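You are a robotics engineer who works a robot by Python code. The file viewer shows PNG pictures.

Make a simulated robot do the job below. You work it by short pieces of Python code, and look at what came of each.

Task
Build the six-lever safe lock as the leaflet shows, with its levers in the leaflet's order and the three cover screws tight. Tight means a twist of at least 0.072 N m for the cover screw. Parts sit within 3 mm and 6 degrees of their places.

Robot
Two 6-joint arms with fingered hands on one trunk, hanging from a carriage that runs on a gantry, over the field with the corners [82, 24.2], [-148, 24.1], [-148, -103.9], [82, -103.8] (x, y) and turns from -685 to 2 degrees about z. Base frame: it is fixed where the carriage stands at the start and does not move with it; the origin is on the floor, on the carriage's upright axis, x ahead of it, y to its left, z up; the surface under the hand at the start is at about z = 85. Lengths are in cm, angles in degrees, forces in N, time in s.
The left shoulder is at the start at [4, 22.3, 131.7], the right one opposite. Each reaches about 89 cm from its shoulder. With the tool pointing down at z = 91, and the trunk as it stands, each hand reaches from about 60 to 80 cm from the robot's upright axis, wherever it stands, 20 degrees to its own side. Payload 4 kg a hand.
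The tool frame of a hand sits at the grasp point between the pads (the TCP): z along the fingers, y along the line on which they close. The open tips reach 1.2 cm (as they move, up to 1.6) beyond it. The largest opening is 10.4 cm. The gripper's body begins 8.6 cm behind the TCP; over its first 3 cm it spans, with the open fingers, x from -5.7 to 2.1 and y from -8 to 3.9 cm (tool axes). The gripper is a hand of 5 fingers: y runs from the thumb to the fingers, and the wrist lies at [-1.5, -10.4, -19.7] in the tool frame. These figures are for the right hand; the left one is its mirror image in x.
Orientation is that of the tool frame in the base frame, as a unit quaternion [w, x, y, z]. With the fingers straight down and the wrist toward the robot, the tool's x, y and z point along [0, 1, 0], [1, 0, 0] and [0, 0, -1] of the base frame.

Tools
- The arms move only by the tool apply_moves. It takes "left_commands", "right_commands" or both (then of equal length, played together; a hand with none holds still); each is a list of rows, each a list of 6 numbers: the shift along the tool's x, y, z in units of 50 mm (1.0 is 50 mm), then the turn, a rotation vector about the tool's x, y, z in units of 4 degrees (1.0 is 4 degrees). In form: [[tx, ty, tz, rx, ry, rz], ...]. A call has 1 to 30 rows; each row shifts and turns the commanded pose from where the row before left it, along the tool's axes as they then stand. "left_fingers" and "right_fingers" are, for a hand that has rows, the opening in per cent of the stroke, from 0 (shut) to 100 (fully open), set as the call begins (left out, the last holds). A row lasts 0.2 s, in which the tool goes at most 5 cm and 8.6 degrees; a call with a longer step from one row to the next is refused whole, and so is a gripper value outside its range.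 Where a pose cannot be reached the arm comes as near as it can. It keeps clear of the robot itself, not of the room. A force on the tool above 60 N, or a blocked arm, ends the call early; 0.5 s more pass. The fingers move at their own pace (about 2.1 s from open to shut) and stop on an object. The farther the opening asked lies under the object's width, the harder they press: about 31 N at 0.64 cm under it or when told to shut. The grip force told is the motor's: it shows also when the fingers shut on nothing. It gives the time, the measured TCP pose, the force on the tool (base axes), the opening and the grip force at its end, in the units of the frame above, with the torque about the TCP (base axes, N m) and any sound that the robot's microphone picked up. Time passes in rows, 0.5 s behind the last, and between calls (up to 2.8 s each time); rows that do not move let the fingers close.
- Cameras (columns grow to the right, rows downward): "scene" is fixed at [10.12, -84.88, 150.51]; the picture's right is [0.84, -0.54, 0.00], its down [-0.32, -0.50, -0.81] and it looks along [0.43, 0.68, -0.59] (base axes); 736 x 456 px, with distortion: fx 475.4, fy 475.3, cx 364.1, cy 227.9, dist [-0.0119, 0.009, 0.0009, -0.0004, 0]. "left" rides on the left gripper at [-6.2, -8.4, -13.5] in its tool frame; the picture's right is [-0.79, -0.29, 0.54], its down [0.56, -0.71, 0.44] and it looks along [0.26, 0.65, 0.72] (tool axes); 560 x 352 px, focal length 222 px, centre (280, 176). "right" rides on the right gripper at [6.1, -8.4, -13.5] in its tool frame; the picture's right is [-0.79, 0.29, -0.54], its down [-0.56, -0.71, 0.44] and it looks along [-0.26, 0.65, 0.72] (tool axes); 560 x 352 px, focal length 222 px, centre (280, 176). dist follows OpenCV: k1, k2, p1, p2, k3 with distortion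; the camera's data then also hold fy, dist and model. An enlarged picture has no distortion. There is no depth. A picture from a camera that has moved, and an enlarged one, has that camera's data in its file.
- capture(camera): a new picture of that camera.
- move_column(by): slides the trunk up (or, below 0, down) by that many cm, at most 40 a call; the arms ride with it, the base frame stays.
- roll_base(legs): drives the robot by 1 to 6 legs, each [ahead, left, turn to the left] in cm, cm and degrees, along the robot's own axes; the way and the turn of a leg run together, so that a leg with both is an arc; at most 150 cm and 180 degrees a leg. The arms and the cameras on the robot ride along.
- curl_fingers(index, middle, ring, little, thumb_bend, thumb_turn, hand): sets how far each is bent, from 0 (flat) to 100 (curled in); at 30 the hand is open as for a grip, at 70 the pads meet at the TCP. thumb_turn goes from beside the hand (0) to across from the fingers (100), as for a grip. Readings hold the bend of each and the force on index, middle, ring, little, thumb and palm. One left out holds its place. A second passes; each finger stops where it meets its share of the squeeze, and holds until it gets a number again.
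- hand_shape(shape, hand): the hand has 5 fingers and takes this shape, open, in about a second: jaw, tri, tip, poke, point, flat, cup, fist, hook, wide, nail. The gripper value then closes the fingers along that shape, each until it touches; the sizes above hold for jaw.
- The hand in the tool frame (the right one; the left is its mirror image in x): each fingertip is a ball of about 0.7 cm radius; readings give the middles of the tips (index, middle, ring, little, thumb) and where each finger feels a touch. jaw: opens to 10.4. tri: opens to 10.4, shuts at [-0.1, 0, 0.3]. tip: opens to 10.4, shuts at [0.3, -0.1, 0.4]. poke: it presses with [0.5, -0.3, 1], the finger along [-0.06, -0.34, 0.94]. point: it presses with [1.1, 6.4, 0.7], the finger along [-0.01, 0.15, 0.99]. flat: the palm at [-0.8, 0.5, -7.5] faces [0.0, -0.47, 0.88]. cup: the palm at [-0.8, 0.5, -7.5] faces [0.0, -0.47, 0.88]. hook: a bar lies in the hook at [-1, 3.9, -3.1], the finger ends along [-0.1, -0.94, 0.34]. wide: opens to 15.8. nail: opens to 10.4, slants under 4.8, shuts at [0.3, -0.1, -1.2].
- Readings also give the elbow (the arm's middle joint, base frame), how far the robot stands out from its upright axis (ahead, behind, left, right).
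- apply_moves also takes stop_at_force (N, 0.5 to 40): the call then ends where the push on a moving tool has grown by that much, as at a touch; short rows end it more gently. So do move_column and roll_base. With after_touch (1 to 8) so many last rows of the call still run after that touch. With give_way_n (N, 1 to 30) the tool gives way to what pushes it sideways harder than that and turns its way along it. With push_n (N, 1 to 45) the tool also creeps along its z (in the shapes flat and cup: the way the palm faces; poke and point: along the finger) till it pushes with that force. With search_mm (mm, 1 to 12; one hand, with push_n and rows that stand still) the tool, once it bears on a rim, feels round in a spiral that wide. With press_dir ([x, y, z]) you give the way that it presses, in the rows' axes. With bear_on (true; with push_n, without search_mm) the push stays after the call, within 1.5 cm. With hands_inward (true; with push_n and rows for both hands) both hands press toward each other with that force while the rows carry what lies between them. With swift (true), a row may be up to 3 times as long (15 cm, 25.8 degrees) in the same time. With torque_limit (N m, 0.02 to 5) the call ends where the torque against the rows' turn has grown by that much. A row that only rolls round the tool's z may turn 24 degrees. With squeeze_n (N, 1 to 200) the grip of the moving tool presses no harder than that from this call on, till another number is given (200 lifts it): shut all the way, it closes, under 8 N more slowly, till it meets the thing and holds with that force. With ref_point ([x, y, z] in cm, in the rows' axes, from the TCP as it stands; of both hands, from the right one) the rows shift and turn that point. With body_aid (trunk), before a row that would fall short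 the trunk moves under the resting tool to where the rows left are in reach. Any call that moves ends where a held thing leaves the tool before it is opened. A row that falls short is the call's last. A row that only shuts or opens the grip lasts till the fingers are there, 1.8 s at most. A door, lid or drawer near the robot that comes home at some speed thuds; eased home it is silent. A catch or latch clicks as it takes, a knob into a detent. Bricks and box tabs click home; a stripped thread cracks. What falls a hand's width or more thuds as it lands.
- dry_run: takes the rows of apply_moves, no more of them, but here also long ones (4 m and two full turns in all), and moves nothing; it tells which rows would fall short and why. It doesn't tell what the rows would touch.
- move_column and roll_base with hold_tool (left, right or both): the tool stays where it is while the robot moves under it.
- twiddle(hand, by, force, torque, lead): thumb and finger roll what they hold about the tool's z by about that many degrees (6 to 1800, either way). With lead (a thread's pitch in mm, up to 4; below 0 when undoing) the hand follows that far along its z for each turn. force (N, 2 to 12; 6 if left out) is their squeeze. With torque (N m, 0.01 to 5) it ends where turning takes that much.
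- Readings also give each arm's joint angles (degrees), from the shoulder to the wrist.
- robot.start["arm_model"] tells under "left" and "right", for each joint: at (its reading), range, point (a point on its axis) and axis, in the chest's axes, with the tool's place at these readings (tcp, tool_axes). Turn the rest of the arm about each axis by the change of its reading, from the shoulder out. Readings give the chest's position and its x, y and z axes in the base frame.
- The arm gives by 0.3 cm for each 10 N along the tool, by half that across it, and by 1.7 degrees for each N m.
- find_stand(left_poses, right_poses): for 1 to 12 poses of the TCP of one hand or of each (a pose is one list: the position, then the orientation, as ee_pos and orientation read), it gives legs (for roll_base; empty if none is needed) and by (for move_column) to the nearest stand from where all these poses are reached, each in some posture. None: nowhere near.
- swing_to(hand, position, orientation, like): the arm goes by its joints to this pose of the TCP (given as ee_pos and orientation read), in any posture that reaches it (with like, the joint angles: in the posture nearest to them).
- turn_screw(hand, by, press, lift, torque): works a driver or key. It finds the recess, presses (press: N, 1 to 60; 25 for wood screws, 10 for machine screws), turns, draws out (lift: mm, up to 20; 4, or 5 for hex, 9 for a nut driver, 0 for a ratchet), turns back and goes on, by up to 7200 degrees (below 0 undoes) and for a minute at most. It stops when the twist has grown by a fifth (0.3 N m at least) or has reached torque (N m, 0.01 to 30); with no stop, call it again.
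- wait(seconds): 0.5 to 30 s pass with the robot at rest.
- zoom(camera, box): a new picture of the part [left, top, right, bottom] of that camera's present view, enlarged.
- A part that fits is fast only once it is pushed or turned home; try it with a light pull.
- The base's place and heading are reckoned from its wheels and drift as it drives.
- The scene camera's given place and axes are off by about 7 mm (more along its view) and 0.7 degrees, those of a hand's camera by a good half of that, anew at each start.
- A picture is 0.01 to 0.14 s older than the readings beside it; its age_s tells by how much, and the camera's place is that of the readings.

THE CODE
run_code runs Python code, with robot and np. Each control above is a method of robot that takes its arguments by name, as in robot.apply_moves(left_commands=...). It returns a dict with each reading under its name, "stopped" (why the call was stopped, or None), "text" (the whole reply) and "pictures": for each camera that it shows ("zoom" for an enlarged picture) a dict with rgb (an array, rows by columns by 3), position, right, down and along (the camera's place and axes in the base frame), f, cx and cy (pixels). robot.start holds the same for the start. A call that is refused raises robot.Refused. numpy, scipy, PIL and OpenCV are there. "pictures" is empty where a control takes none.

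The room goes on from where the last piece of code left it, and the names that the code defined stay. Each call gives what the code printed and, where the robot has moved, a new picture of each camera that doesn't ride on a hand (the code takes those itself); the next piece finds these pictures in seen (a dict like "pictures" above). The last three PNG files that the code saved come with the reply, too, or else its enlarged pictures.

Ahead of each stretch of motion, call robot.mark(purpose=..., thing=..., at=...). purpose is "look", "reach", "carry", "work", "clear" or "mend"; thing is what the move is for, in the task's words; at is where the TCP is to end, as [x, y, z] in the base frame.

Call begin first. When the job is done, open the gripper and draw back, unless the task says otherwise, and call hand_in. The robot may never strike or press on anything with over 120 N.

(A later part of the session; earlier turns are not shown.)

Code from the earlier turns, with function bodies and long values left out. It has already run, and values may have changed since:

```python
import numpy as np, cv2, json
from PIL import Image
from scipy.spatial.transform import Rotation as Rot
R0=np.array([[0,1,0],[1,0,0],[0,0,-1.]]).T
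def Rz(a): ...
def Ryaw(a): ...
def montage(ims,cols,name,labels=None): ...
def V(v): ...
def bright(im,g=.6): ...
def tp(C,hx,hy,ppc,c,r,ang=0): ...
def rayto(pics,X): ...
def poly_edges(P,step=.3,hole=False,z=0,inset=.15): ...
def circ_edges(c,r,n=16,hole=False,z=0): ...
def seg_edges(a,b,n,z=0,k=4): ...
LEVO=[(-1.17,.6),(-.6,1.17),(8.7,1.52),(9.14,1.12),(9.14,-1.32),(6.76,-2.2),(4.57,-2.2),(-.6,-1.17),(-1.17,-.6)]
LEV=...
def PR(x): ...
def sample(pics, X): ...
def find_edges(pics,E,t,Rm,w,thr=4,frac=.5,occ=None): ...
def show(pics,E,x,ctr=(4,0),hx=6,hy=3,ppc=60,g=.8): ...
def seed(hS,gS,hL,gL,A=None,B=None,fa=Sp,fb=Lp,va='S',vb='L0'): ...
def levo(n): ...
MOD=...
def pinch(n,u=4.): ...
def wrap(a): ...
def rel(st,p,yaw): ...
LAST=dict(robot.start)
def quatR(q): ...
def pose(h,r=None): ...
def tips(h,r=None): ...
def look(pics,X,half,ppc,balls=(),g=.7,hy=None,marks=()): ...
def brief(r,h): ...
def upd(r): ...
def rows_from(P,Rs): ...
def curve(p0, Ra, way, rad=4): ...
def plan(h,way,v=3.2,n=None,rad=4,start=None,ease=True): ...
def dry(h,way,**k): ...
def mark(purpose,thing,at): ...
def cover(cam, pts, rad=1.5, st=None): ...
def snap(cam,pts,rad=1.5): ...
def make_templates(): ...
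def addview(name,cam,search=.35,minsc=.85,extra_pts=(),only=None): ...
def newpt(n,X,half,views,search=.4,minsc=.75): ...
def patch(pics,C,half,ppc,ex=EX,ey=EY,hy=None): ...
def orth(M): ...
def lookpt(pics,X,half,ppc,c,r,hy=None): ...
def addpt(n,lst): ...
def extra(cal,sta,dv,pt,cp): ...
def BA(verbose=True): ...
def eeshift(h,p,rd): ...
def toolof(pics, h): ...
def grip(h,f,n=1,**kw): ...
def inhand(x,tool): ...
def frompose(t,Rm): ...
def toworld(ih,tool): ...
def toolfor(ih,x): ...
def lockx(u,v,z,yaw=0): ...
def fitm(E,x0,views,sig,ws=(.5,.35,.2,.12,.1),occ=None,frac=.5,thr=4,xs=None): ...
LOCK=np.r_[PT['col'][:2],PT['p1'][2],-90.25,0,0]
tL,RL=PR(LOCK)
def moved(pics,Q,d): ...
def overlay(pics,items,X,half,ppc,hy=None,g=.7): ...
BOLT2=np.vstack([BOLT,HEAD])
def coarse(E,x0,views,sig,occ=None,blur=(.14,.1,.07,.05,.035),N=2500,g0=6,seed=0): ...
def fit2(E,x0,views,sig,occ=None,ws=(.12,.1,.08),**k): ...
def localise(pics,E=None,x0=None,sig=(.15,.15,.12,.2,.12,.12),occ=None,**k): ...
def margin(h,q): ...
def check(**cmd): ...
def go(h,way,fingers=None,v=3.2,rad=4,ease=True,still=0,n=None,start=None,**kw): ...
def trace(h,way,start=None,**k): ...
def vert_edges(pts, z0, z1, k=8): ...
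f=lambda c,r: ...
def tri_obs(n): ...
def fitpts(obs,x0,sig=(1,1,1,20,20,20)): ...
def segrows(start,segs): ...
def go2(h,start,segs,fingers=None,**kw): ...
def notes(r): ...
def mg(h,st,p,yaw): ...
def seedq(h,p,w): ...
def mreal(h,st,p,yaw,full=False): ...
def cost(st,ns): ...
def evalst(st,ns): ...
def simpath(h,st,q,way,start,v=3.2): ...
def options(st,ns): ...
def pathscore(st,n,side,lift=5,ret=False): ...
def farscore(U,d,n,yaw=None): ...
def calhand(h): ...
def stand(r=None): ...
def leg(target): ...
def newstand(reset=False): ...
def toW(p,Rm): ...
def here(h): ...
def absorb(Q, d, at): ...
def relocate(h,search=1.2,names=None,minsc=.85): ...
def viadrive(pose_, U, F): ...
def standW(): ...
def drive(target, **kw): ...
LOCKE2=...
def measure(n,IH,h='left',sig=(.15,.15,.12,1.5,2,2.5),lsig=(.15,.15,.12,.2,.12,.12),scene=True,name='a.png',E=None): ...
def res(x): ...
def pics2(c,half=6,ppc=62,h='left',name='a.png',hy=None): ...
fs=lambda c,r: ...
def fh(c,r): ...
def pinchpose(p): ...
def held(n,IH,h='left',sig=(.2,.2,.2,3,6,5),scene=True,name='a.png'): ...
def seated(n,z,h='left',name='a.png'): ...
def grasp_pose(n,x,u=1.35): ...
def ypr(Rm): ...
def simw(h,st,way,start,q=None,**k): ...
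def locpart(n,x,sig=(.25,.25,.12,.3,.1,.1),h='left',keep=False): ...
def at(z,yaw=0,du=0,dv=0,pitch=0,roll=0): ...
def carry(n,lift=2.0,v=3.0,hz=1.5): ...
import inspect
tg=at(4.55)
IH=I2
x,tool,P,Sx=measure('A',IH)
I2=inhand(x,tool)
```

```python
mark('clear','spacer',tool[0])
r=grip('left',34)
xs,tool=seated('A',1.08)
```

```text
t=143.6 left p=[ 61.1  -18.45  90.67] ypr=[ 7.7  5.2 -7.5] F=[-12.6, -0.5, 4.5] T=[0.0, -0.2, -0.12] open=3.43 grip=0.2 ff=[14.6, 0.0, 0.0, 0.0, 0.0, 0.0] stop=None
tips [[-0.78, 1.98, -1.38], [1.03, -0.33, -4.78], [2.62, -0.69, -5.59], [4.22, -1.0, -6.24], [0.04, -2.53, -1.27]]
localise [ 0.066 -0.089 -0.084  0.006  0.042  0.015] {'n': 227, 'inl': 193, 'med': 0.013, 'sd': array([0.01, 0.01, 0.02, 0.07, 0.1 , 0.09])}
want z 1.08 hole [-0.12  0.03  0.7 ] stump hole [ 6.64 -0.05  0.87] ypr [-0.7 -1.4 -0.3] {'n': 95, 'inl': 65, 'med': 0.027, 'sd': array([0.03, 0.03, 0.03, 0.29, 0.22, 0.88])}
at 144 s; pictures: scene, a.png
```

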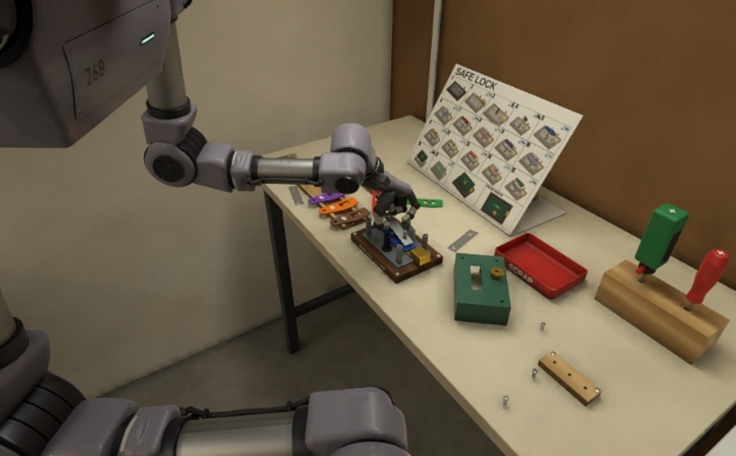

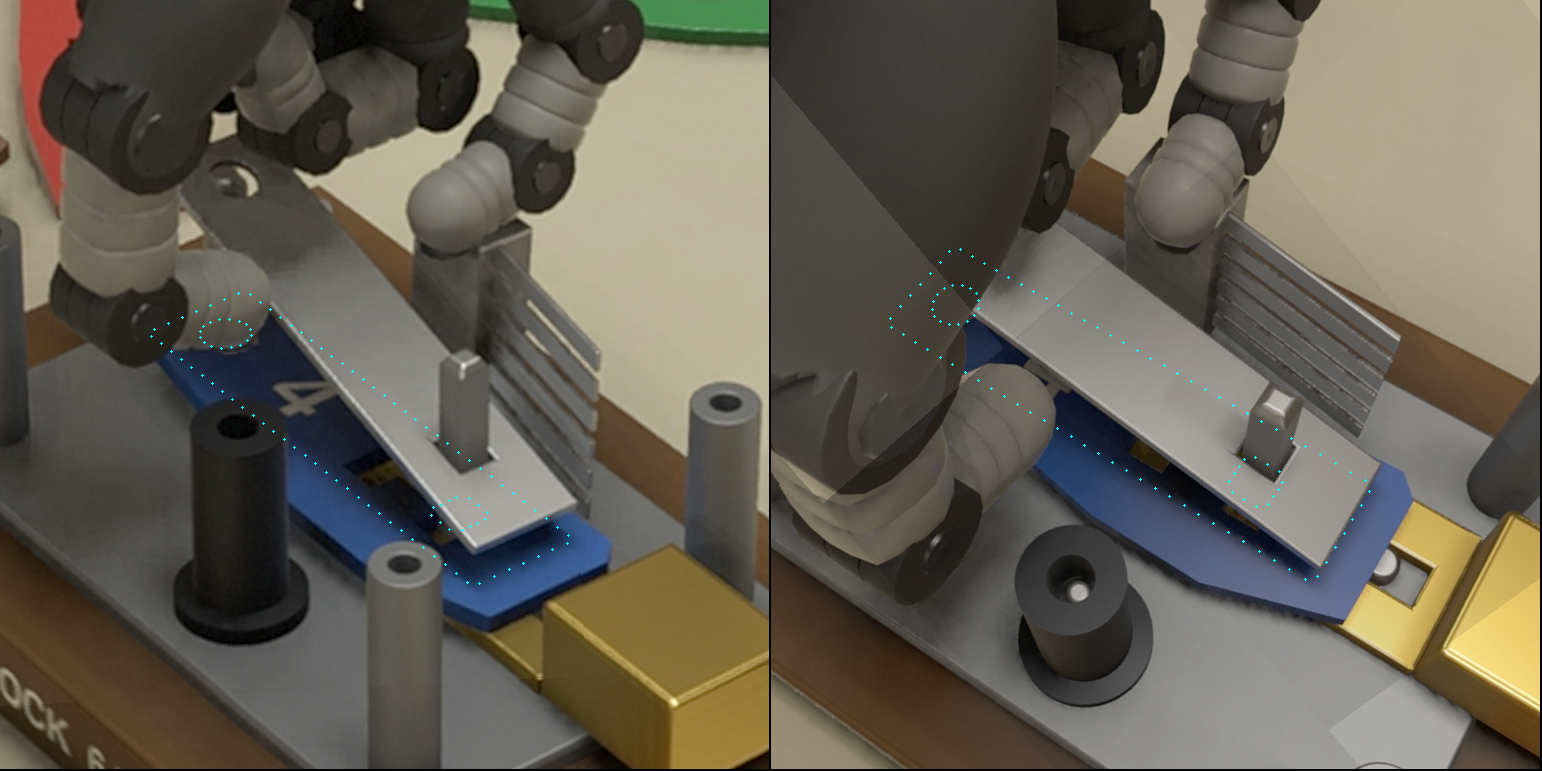

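```python
x0=lockx(0.1,0.02,4.2);x0[4]=17
x,tool,P,Sx=measure('A',inhand(x0,tool),sig=(.3,.2,.3,3,5,5))
t,Rm=PR(x)
montage([look(v,tL+RL@[0,0,4.1],1.6,220) for v in (Sx,)]+[look(v,tL+RL@[6.7,0,2.3],1.6,220) for v in (P,)],2,'b.png')
print(np.array(MOD['A'])[:, :2].min(0),np.array(MOD['A'])[:, :2].max(0))
E=np.array(MOD['A']);print(E[-30:].round(2))
```

```text
localise [ 0.065 -0.088 -0.084  0.015  0.048  0.024] {'n': 226, 'inl': 191, 'med': 0.012, 'sd': array([0.01, 0.01, 0.02, 0.07, 0.1 , 0.1 ])}
hole [0.22 0.02 4.19] stump hole [6.68 0.01 2.16] ypr [-0.1 17.4 -0.6] {'n': 156, 'inl': 142, 'med': 0.007, 'sd': array([0.02, 0.02, 0.03, 0.24, 0.32, 0.61])}
[-0.88 -1.07] [8.53 1.07]
[[ 0.46  0.    0.   -1.   -0.    0.  ]
 [ 0.42  0.17  0.   -0.92 -0.38  0.  ]
 [ 0.32  0.32  0.   -0.71 -0.71  0.  ]
 [ 0.17  0.42  0.   -0.38 -0.92  0.  ]
 [ 0.    0.46  0.   -0.   -1.    0.  ]
 [-0.17  0.42  0.    0.38 -0.92  0.  ]
 [-0.32  0.32  0.    0.71 -0.71  0.  ]
 [-0.42  0.17  0.    0.92 -0.38  0.  ]
 [-0.46  0.    0.    1.   -0.    0.  ]
 [-0.42 -0.17  0.    0.92  0.38  0.  ]
 [-0.32 -0.32  0.    0.71  0.71  0.  ]
 [-0.17 -0.42  0.    0.38  0.92  0.  ]
 [-0.   -0.46  0.    0.    1.    0.  ]
 [ 0.17 -0.42  0.   -0.38  0.92  0.  ]
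 [ 0.32 -0.32  0.   -0.71  0.71  0.  ]
 [ 0.42 -0.17  0.   -0.92  0.38  0.  ]
 [ 6.52  0.4   0.    0.   -1.    0.  ]
 [ 6.77  0.4   0.    0.   -1.    0.  ]
 [ 7.02  0.4   0.    0.   -1.    0.  ]
 [ 7.17  0.25  0.   -1.   -0.    0.  ]
 [ 7.17  0.08  0.   -1.   -0.    0.  ]
 [ 7.17 -0.08  0.   -1.   -0.    0.  ]
 [ 7.17 -0.25  0.   -1.   -0.    0.  ]
 [ 7.02 -0.4   0.    0.    1.    0.  ]
 [ 6.77 -0.4   0.    0.    1.    0.  ]
 [ 6.52 -0.4   0.    0.    1.    0.  ]
 [ 6.37 -0.25  0.    1.   -0.    0.  ]
 [ 6.37 -0.08  0.    1.   -0.    0.  ]
 [ 6.37  0.08  0.    1.   -0.    0.  ]
 [ 6.37  0.25  0.    1.   -0.    0.  ]]
at 144 s; pictures: a.png, b.png
```

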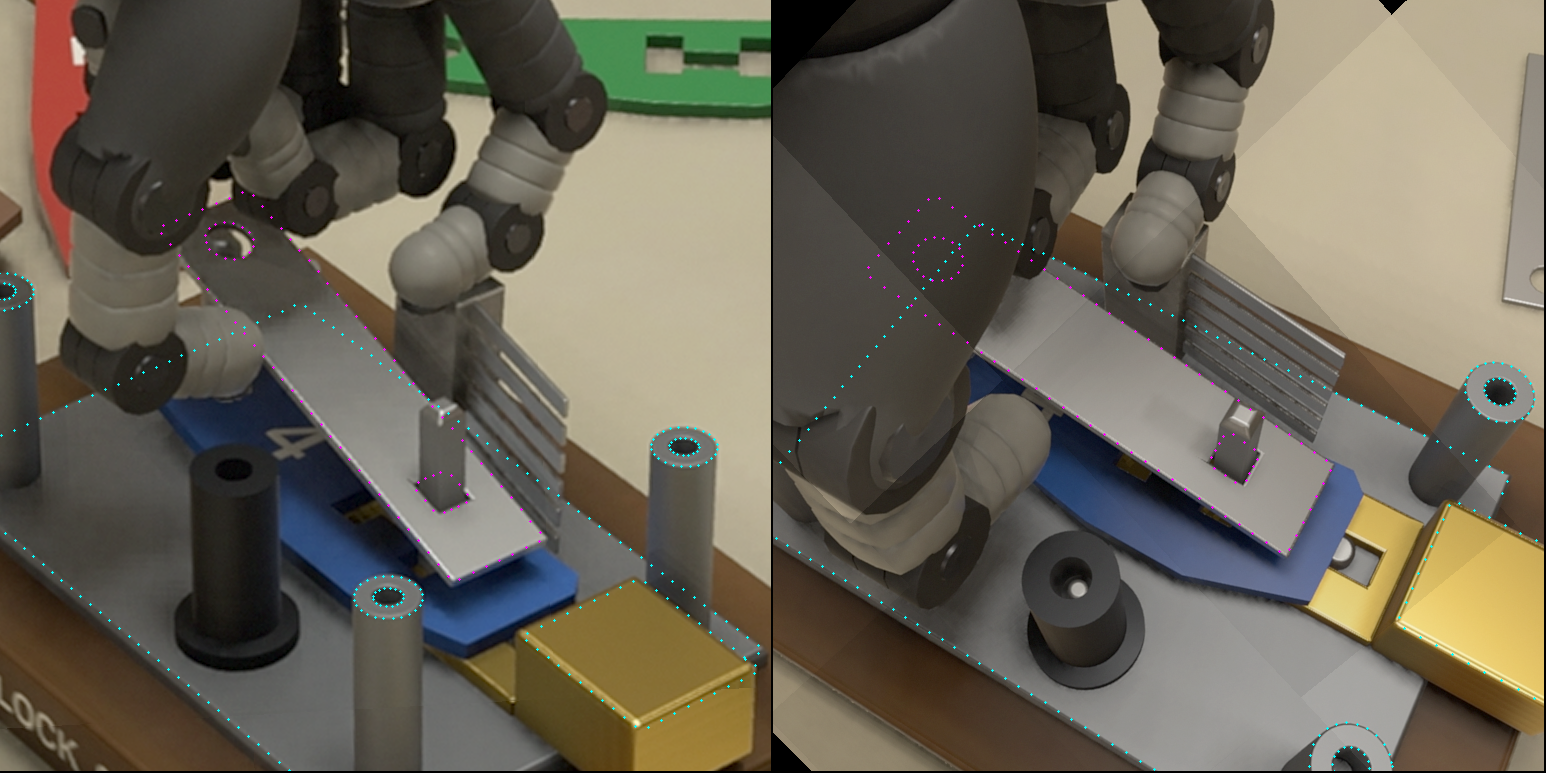

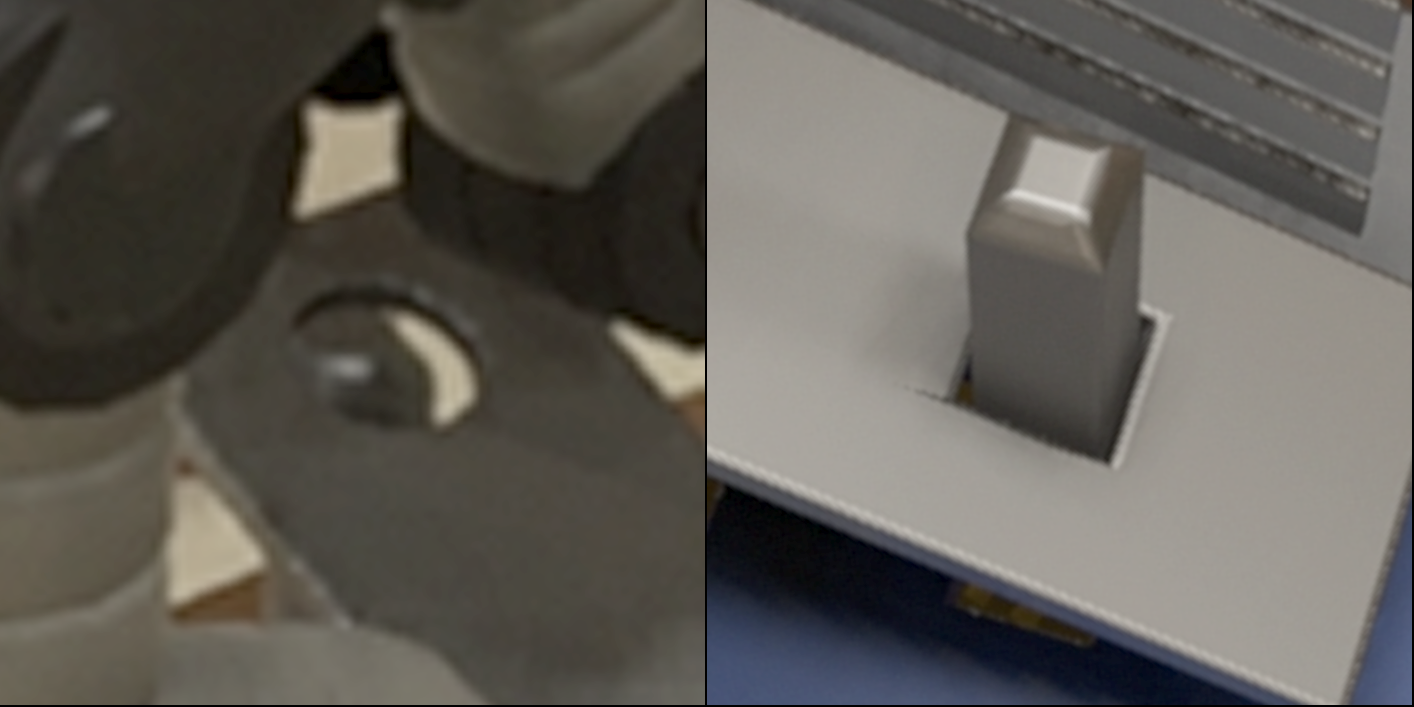

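```python
B=np.array(BOLT2);print(np.unique(B[:,2].round(2)))
for z in np.unique(B[:,2].round(2)):
    m=B[:,2].round(2)==z;print(z,B[m,:2].min(0),B[m,:2].max(0))
E=np.array(MOD['blue']);print(E[:,:2].min(0),E[:,:2].max(0))
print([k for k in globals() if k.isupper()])
Image.fromarray(np.hstack([look(Sx,tL+RL@[9,0,1.6],3,120),look(P,tL+RL@[9,0,1.6],3,120)])).save('a.png')
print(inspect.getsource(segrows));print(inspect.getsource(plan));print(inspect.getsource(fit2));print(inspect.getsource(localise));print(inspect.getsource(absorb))
```

```text
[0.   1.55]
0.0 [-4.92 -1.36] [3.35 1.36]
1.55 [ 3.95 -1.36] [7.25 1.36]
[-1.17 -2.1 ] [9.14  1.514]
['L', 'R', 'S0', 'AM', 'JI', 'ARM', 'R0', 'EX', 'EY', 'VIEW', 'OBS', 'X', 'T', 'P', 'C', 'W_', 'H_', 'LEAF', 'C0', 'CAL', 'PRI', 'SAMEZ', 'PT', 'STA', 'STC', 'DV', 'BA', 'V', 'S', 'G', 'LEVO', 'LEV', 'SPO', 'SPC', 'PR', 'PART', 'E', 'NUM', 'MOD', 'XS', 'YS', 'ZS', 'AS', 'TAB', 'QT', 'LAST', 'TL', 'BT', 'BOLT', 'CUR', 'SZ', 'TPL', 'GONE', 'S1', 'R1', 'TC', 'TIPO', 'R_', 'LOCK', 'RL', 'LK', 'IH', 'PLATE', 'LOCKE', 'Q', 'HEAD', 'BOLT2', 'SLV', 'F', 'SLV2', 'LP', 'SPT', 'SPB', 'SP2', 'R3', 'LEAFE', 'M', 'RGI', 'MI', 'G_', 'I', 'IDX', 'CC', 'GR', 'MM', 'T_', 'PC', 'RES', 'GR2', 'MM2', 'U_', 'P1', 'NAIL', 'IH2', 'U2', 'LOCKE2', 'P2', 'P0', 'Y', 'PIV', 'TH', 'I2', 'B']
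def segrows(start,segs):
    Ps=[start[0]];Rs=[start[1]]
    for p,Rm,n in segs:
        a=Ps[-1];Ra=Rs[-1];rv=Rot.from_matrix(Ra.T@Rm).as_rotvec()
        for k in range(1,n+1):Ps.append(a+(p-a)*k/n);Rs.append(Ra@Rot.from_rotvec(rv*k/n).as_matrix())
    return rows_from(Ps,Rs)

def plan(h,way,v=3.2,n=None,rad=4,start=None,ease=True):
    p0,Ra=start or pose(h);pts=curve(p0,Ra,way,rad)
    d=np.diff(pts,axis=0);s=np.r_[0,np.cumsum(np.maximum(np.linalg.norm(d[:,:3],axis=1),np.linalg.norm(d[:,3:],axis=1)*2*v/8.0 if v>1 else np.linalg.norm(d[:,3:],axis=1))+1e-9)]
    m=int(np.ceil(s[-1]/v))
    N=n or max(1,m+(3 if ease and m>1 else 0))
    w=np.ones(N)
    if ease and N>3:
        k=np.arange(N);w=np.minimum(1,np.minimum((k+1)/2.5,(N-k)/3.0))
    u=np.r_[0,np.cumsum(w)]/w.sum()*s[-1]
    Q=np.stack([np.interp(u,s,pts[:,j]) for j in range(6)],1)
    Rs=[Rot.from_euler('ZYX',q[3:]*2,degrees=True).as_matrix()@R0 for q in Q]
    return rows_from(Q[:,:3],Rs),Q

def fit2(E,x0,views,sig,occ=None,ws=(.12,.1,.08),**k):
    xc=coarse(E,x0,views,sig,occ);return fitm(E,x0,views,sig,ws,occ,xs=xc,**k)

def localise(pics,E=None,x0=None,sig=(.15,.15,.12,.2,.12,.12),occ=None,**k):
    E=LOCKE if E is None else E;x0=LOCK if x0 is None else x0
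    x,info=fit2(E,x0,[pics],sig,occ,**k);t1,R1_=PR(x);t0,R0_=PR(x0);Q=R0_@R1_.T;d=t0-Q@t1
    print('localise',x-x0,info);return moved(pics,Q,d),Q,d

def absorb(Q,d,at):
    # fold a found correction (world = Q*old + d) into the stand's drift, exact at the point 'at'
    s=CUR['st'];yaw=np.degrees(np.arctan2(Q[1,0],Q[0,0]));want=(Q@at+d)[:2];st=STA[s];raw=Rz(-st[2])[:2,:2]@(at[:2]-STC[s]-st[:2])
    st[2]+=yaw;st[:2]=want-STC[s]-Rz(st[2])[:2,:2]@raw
at 144 s; pictures: a.png
```

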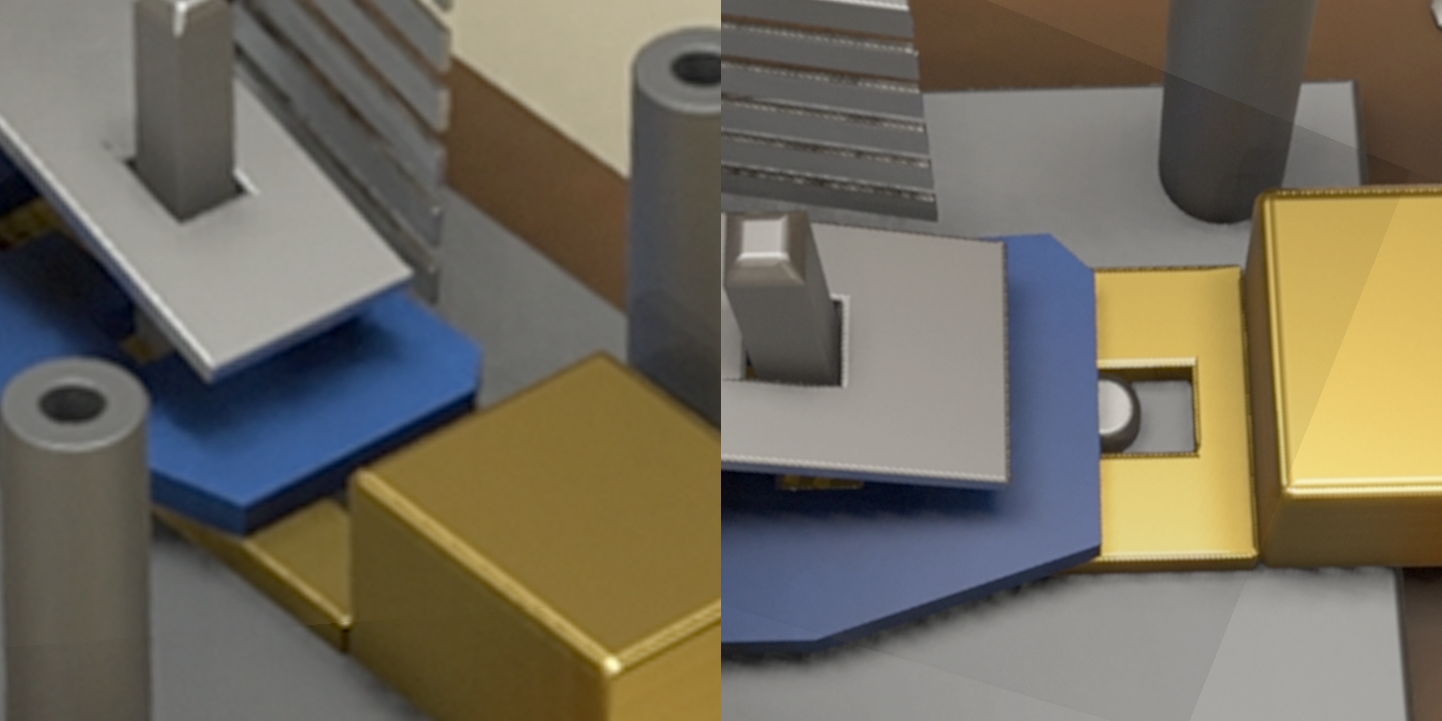

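```python
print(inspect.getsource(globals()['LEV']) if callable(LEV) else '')
E=np.array(MOD['blue']);m=(E[:,0]>3.5)&(E[:,0]<8.3)&(abs(E[:,1])<1.1);print(E[m][:,[0,1,3,4]].round(2).tolist())
mark('mend','spacer',tool[0]+[-1.1,0,2])
u_,v_,z_=RL.T
r=go2('left',tool,[(tool[0]-1.1*v_,tool[1],2),(tool[0]-1.1*v_+2.0*z_,tool[1],2)])
print(r['left_fingertips'])
```

```text
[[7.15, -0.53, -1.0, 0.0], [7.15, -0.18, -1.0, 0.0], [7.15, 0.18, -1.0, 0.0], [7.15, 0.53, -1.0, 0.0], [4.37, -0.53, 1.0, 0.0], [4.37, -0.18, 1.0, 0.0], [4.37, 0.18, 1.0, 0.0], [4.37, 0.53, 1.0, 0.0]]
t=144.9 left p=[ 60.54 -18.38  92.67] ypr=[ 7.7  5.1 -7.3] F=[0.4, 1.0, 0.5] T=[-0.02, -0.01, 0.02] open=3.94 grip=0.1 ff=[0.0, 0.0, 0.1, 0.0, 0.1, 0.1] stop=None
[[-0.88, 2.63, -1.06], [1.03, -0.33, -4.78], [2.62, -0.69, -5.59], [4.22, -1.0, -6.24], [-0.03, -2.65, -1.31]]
at 145 s; pictures: scene
```

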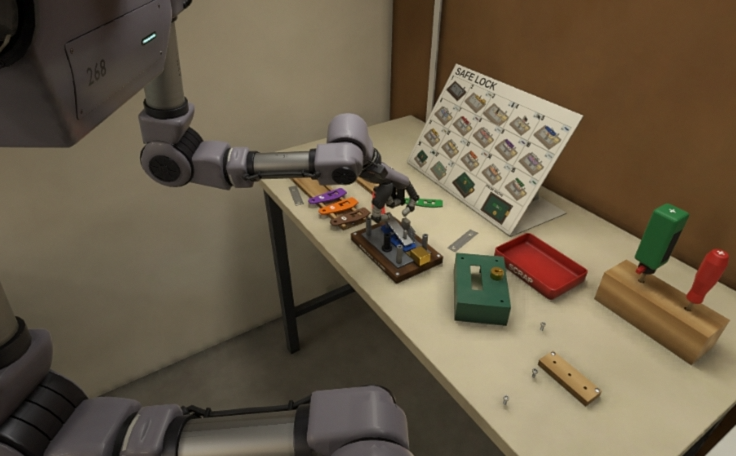

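```python
tool=here('left');Rt=Ryaw(5)
def lk(u,v,z):return tL+RL@np.array([u,v,z],float)
th=np.array([0,-5.1,0.2])
p=lk(9.55,0,5.6)-Rt@th
way=[(p,Rt)]
print(simw('left',standW(),way,tool))
mark('mend','spacer',p)
r=go('left',[(tool[0]+[1,-1,1.0],tool[1]),(p,Rt)],start=tool,fingers=85,v=2,n=8)
print(r['left_fingertips'])
x,tool,P,Sx=measure('A',inhand(x,here('left')),sig=(.3,.2,.3,3,5,5))
th=np.array(r['left_fingertips'][4]);print(((tool[0]+tool[1]@th-tL)@RL).round(2))
```

```text
(array([ -1.,  -3.,  94., -28., -66.,  44.]), np.float64(7.4), 66, 5)
t=147.0 left p=[ 66.48 -24.18  93.21] ypr=[ 5.1  0.3 -0.1] F=[0.3, 0.1, -0.5] T=[-0.04, 0.01, 0.01] open=8.84 grip=0.1 ff=[0.1, 0.0, 0.0, 0.0, 0.1, 0.1] stop=None

[[-1.0, 5.02, 0.4], [1.03, -0.33, -4.78], [2.62, -0.69, -5.59], [4.22, -1.0, -6.24], [-0.05, -5.17, 0.34]]
localise [ 0.085  0.094 -0.237  0.008  0.007 -0.034] {'n': 113, 'inl': 84, 'med': 0.015, 'sd': array([0.02, 0.03, 0.04, 0.12, 0.1 , 0.11])}
hole [0.2  0.05 4.14] stump hole [6.67 0.01 2.15] ypr [-0.4 17.1 -0.3] {'n': 193, 'inl': 178, 'med': 0.01, 'sd': array([0.01, 0.02, 0.02, 0.16, 0.23, 0.64])}
[ 9.71 -0.12  5.53]
at 147 s; pictures: scene, a.png
```

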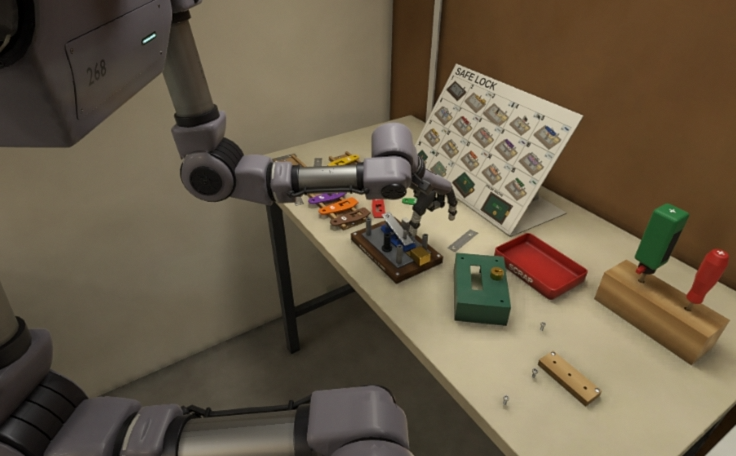

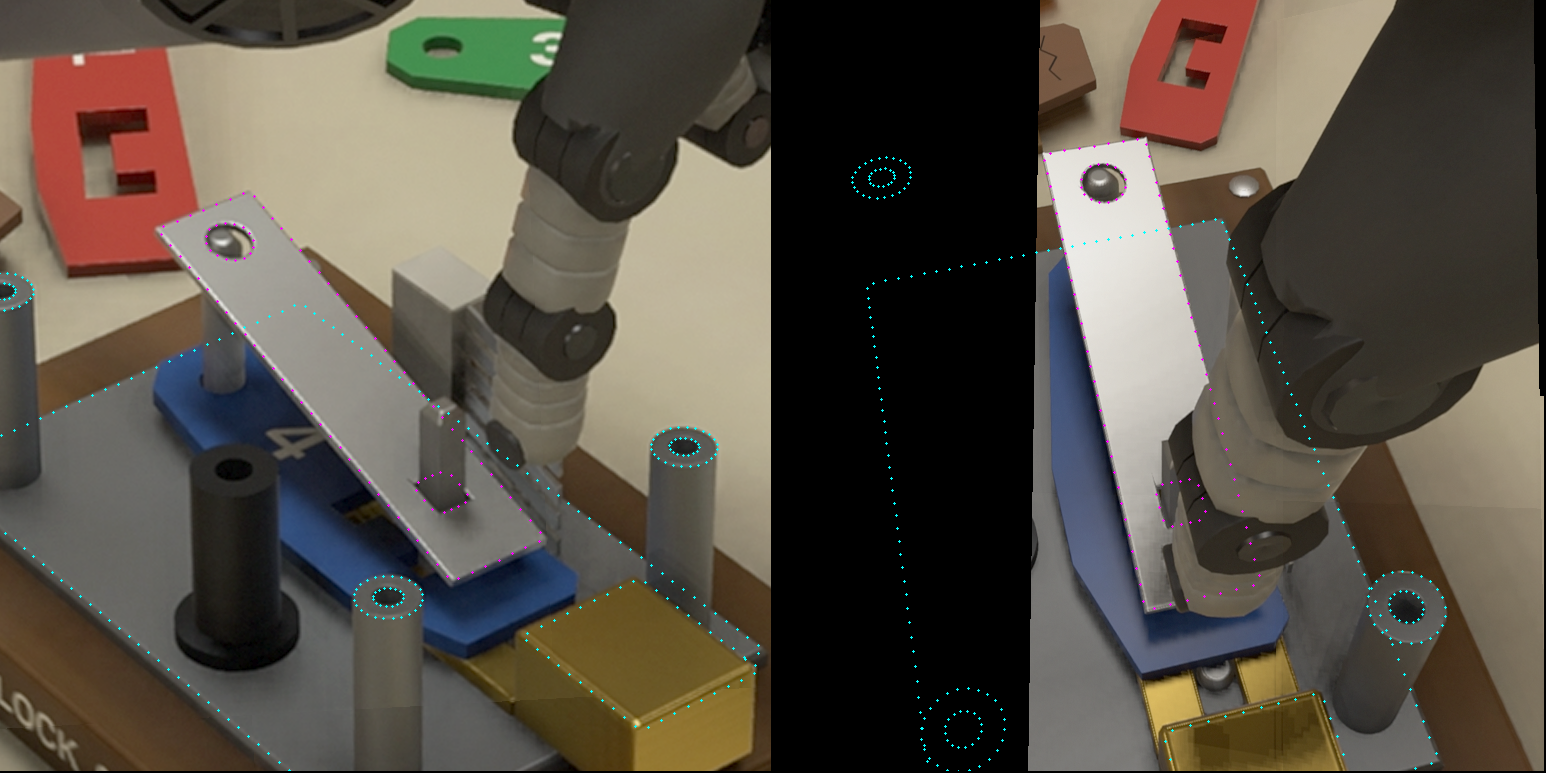

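```python
Rt=tool[1]
def thumb(u,v,z):return (lk(u,v,z)-Rt@th,Rt)
mark('mend','spacer',thumb(8.93,0,1.7)[0])
r=go2('left',tool,[thumb(9.6,0,2.4)+(3,),thumb(9.45,0,1.72)+(2,),thumb(8.95,0,1.72)+(3,)],stop_at_force=2.0)
x,tool,P,Sx=measure('A',inhand(x,here('left')),sig=(.3,.2,.3,3,5,5))
th1=np.array(r['left_fingertips'][4]);print(th1,((tool[0]+tool[1]@th1-tL)@RL).round(2))
```

```text
t=150.2 left p=[ 66.72 -23.34  89.52] ypr=[ 5.2  0.3 -0.2] F=[-0.2, -1.5, 0.9] T=[-0.05, 0.04, 0.04] open=8.89 grip=0.0 ff=[0.0, 0.1, 0.0, 0.0, 1.2, 0.0] stop=None
localise [ 0.046  0.046 -0.142 -0.02   0.022 -0.02 ] {'n': 102, 'inl': 67, 'med': 0.016, 'sd': array([0.02, 0.03, 0.04, 0.11, 0.1 , 0.11])}
hole [0.23 0.06 4.15] stump hole [6.62 0.   1.9 ] ypr [-0.5 19.4  0.7] {'n': 171, 'inl': 150, 'med': 0.008, 'sd': array([0.01, 0.02, 0.02, 0.17, 0.3 , 0.76])}
[-0.05 -5.17  0.34] [8.94 0.15 1.79]
at 152 s; pictures: scene, a.png
```

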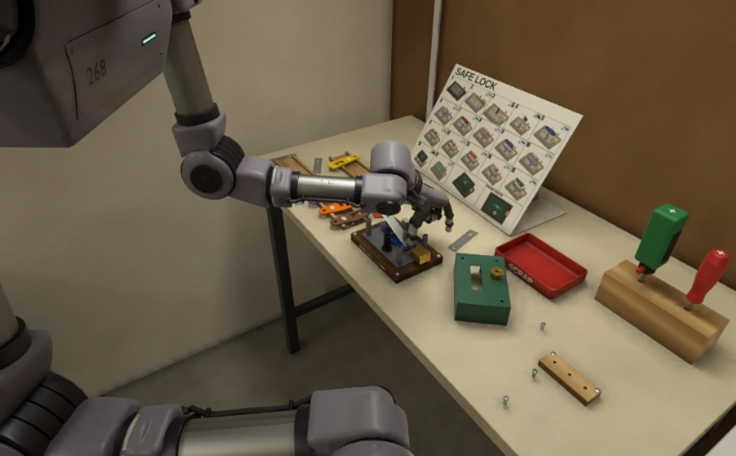

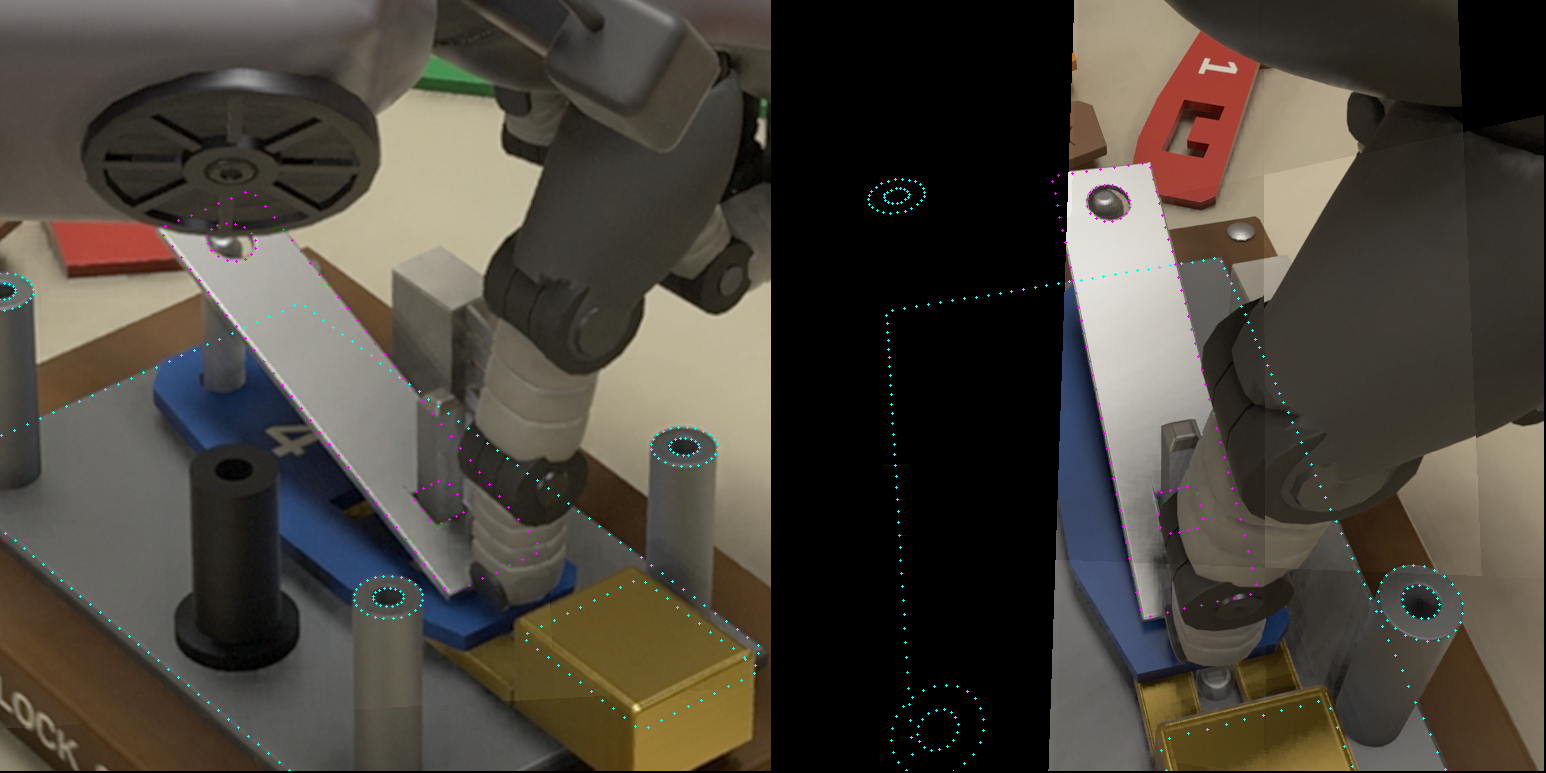

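```python
Sx=snap('scene',[lk(8,0,2)],9)
xb,info=fit2(BOLT2,lockx(6.5,0,0.45),[Sx,P],(.25,.15,.05,2,.3,.3));print('bolt',((xb[:3]-tL)@RL).round(2),xb[3]-LOCK[3],info)
xl,info=fit2(MOD['blue'],lockx(-.04,0.02,0.87),[Sx,P],(.15,.1,.05,2,.3,.3));print('blue',((xl[:3]-tL)@RL).round(2),xl[3]-LOCK[3],info)
montage([overlay(v,[(BOLT2,xb),(MOD['blue'],xl)],lk(9,0,1.5),4,95) for v in (Sx,P)],2,'a.png')
print(np.array(MOD['blue'])[:, [0,1,3,4]].round(2).tolist()[-40:])
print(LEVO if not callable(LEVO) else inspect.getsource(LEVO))
```

```text
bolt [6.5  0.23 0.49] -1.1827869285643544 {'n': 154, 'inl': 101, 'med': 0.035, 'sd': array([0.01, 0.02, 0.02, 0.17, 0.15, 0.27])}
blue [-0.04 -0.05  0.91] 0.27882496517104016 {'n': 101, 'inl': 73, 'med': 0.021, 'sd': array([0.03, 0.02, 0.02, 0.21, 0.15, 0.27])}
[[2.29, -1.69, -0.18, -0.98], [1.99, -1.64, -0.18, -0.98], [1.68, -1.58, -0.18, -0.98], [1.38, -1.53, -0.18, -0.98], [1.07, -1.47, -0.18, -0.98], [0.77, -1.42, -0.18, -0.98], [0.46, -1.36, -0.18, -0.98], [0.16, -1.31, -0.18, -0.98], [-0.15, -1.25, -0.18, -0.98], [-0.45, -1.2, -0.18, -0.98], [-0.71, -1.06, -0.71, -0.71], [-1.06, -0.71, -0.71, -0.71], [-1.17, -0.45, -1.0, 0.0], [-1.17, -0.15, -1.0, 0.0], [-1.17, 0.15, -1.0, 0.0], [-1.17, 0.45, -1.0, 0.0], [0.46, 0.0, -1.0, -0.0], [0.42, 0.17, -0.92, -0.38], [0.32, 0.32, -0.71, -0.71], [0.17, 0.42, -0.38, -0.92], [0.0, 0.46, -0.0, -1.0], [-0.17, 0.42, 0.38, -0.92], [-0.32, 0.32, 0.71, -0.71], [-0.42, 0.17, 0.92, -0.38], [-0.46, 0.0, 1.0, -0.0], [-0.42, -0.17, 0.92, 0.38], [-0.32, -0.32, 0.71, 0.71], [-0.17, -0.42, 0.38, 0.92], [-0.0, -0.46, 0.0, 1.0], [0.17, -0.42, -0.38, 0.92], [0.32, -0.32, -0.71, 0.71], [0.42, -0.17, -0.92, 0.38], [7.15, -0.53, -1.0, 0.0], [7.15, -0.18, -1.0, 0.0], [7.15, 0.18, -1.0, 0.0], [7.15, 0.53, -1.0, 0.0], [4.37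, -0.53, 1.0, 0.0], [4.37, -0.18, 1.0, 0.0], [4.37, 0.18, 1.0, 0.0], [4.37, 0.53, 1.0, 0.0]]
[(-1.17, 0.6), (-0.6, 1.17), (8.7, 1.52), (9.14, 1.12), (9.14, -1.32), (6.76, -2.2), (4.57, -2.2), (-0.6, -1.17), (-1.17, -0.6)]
at 152 s; pictures: a.png
```

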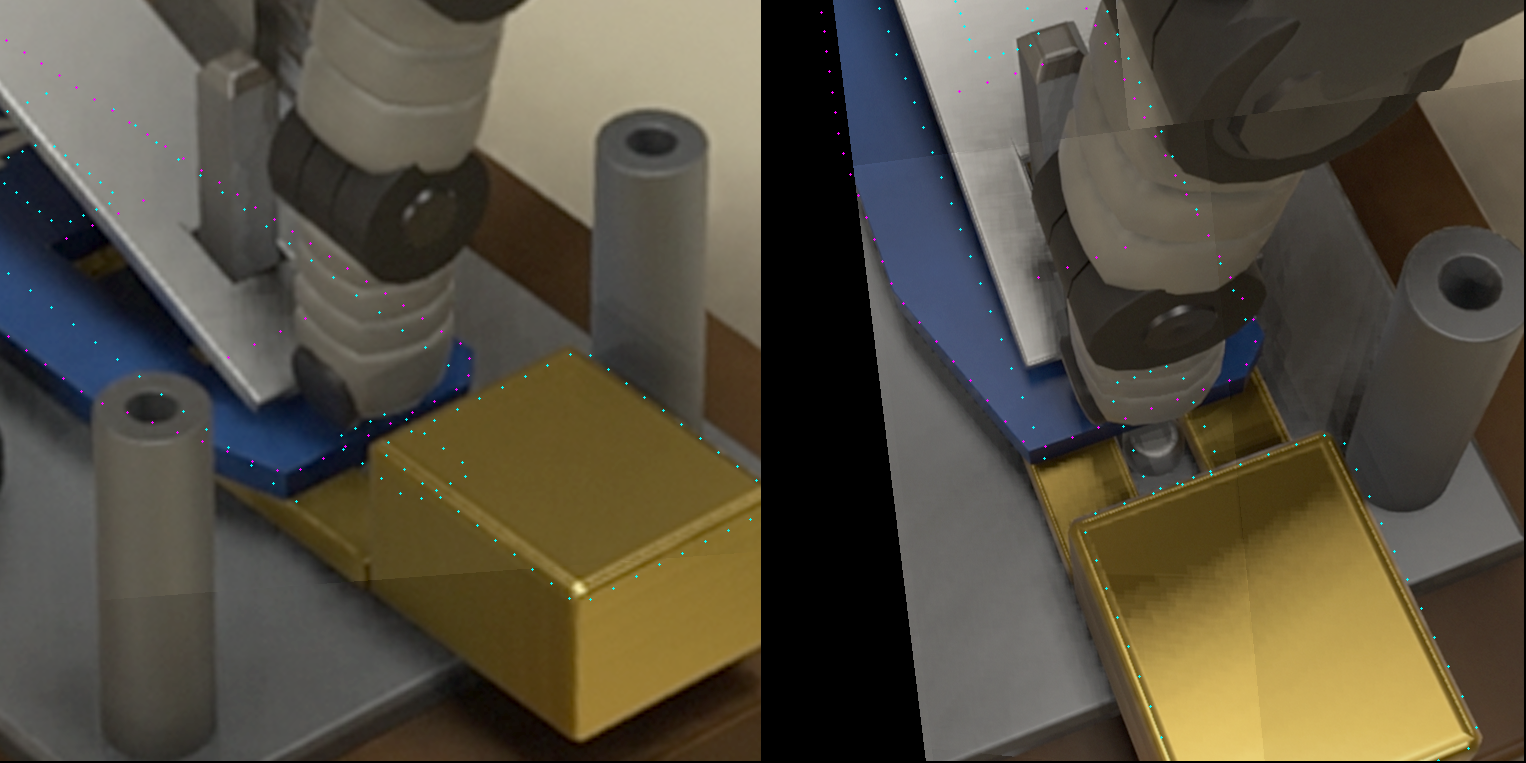

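```python
B=np.array(BOLT2);Hd=B[B[:,2]>1]
for views in([Sx],[P],[Sx,P]):
  for sg in [(.3,.2,.03,2,.1,.1),(.3,.2,.2,2,2,1)]:
    xb,info=fit2(Hd,lockx(6.4,0.1,0.45),views,sg);print('bolt',((xb[:3]-tL)@RL).round(2),(xb[3:]-[LOCK[3],0,0]).round(1),info)
montage([overlay(v,[(BOLT2,xb),(LOCKE2,LOCK)],lk(10,0,1.5),5,76) for v in (Sx,P)],2,'a.png')
print(LAST['left_ft_force'],robot.wait(seconds=0.5)['left_ft_force'] if False else '')
```

```text
bolt [6.3  0.13 0.45] [ 0.5 -0.  -0. ] {'n': 40, 'inl': 36, 'med': 0.015, 'sd': array([0.08, 0.04, 0.03, 0.75, 0.1 , 0.1 ])}
bolt [6.39 0.1  0.43] [ 0.2 -0.9 -0.5] {'n': 40, 'inl': 37, 'med': 0.005, 'sd': array([0.13, 0.14, 0.13, 0.72, 0.51, 0.54])}
bolt [6.51 0.09 0.44] [ 0.  0. -0.] {'n': 40, 'inl': 27, 'med': 0.022, 'sd': array([0.08, 0.02, 0.03, 0.8 , 0.1 , 0.1 ])}
bolt [6.37 0.11 0.13] [ 0.3  2.5 -0.4] {'n': 40, 'inl': 33, 'med': 0.009, 'sd': array([0.08, 0.05, 0.12, 0.74, 1.52, 0.97])}
bolt [6.51 0.13 0.47] [ 0.1 -0.  -0. ] {'n': 72, 'inl': 49, 'med': 0.029, 'sd': array([0.06, 0.02, 0.02, 0.6 , 0.1 , 0.1 ])}
bolt [ 6.57 -0.01  0.56] [-0.2 -1.3 -0.6] {'n': 80, 'inl': 59, 'med': 0.021, 'sd': array([0.06, 0.03, 0.05, 0.6 , 0.5 , 0.53])}
[-0.2, -1.5, 0.9]
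at 152 s; pictures: a.png
```

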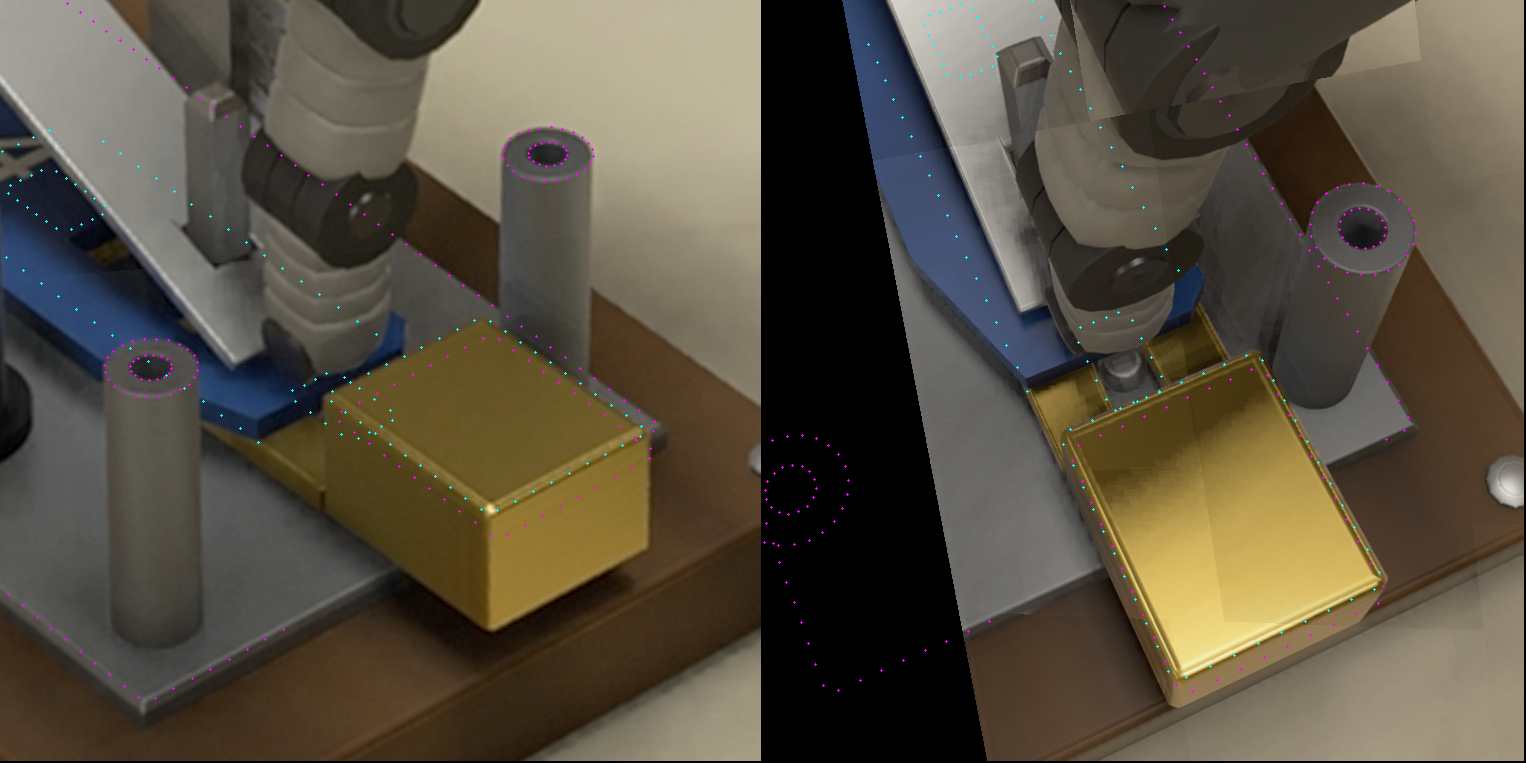

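```python
mark('mend','spacer',thumb(8.58,0.1,1.68)[0])
r=go2('left',tool,[thumb(8.6,0.1,1.68)+(3,)],stop_at_force=3.5)
x,tool,P,Sx=measure('A',inhand(x,here('left')),sig=(.3,.2,.3,3,5,5))
th1=np.array(r['left_fingertips'][4]);print(th1,((tool[0]+tool[1]@th1-tL)@RL).round(2))
```

```text
t=152.9 left p=[ 66.7  -23.21  89.34] ypr=[ 5.1  0.3 -0.5] F=[-0.6, -3.9, 0.2] T=[-0.04, 0.05, 0.22] open=8.81 grip=0.0 ff=[0.1, 0.0, 0.1, 0.1, 4.3, 0.1] stop=None
localise [ 0.015  0.056 -0.16  -0.042  0.074 -0.01 ] {'n': 113, 'inl': 84, 'med': 0.02, 'sd': array([0.02, 0.02, 0.04, 0.11, 0.1 , 0.11])}
hole [0.47 0.74 4.38] stump hole [6.69 0.03 1.81] ypr [-6.6 22.4 -4.4] {'n': 167, 'inl': 144, 'med': 0.008, 'sd': array([0.01, 0.02, 0.02, 0.16, 0.3 , 0.78])}
[-0.23 -5.25  0.26] [ 8.95 -0.02  1.83]
at 153 s; pictures: scene, a.png
```

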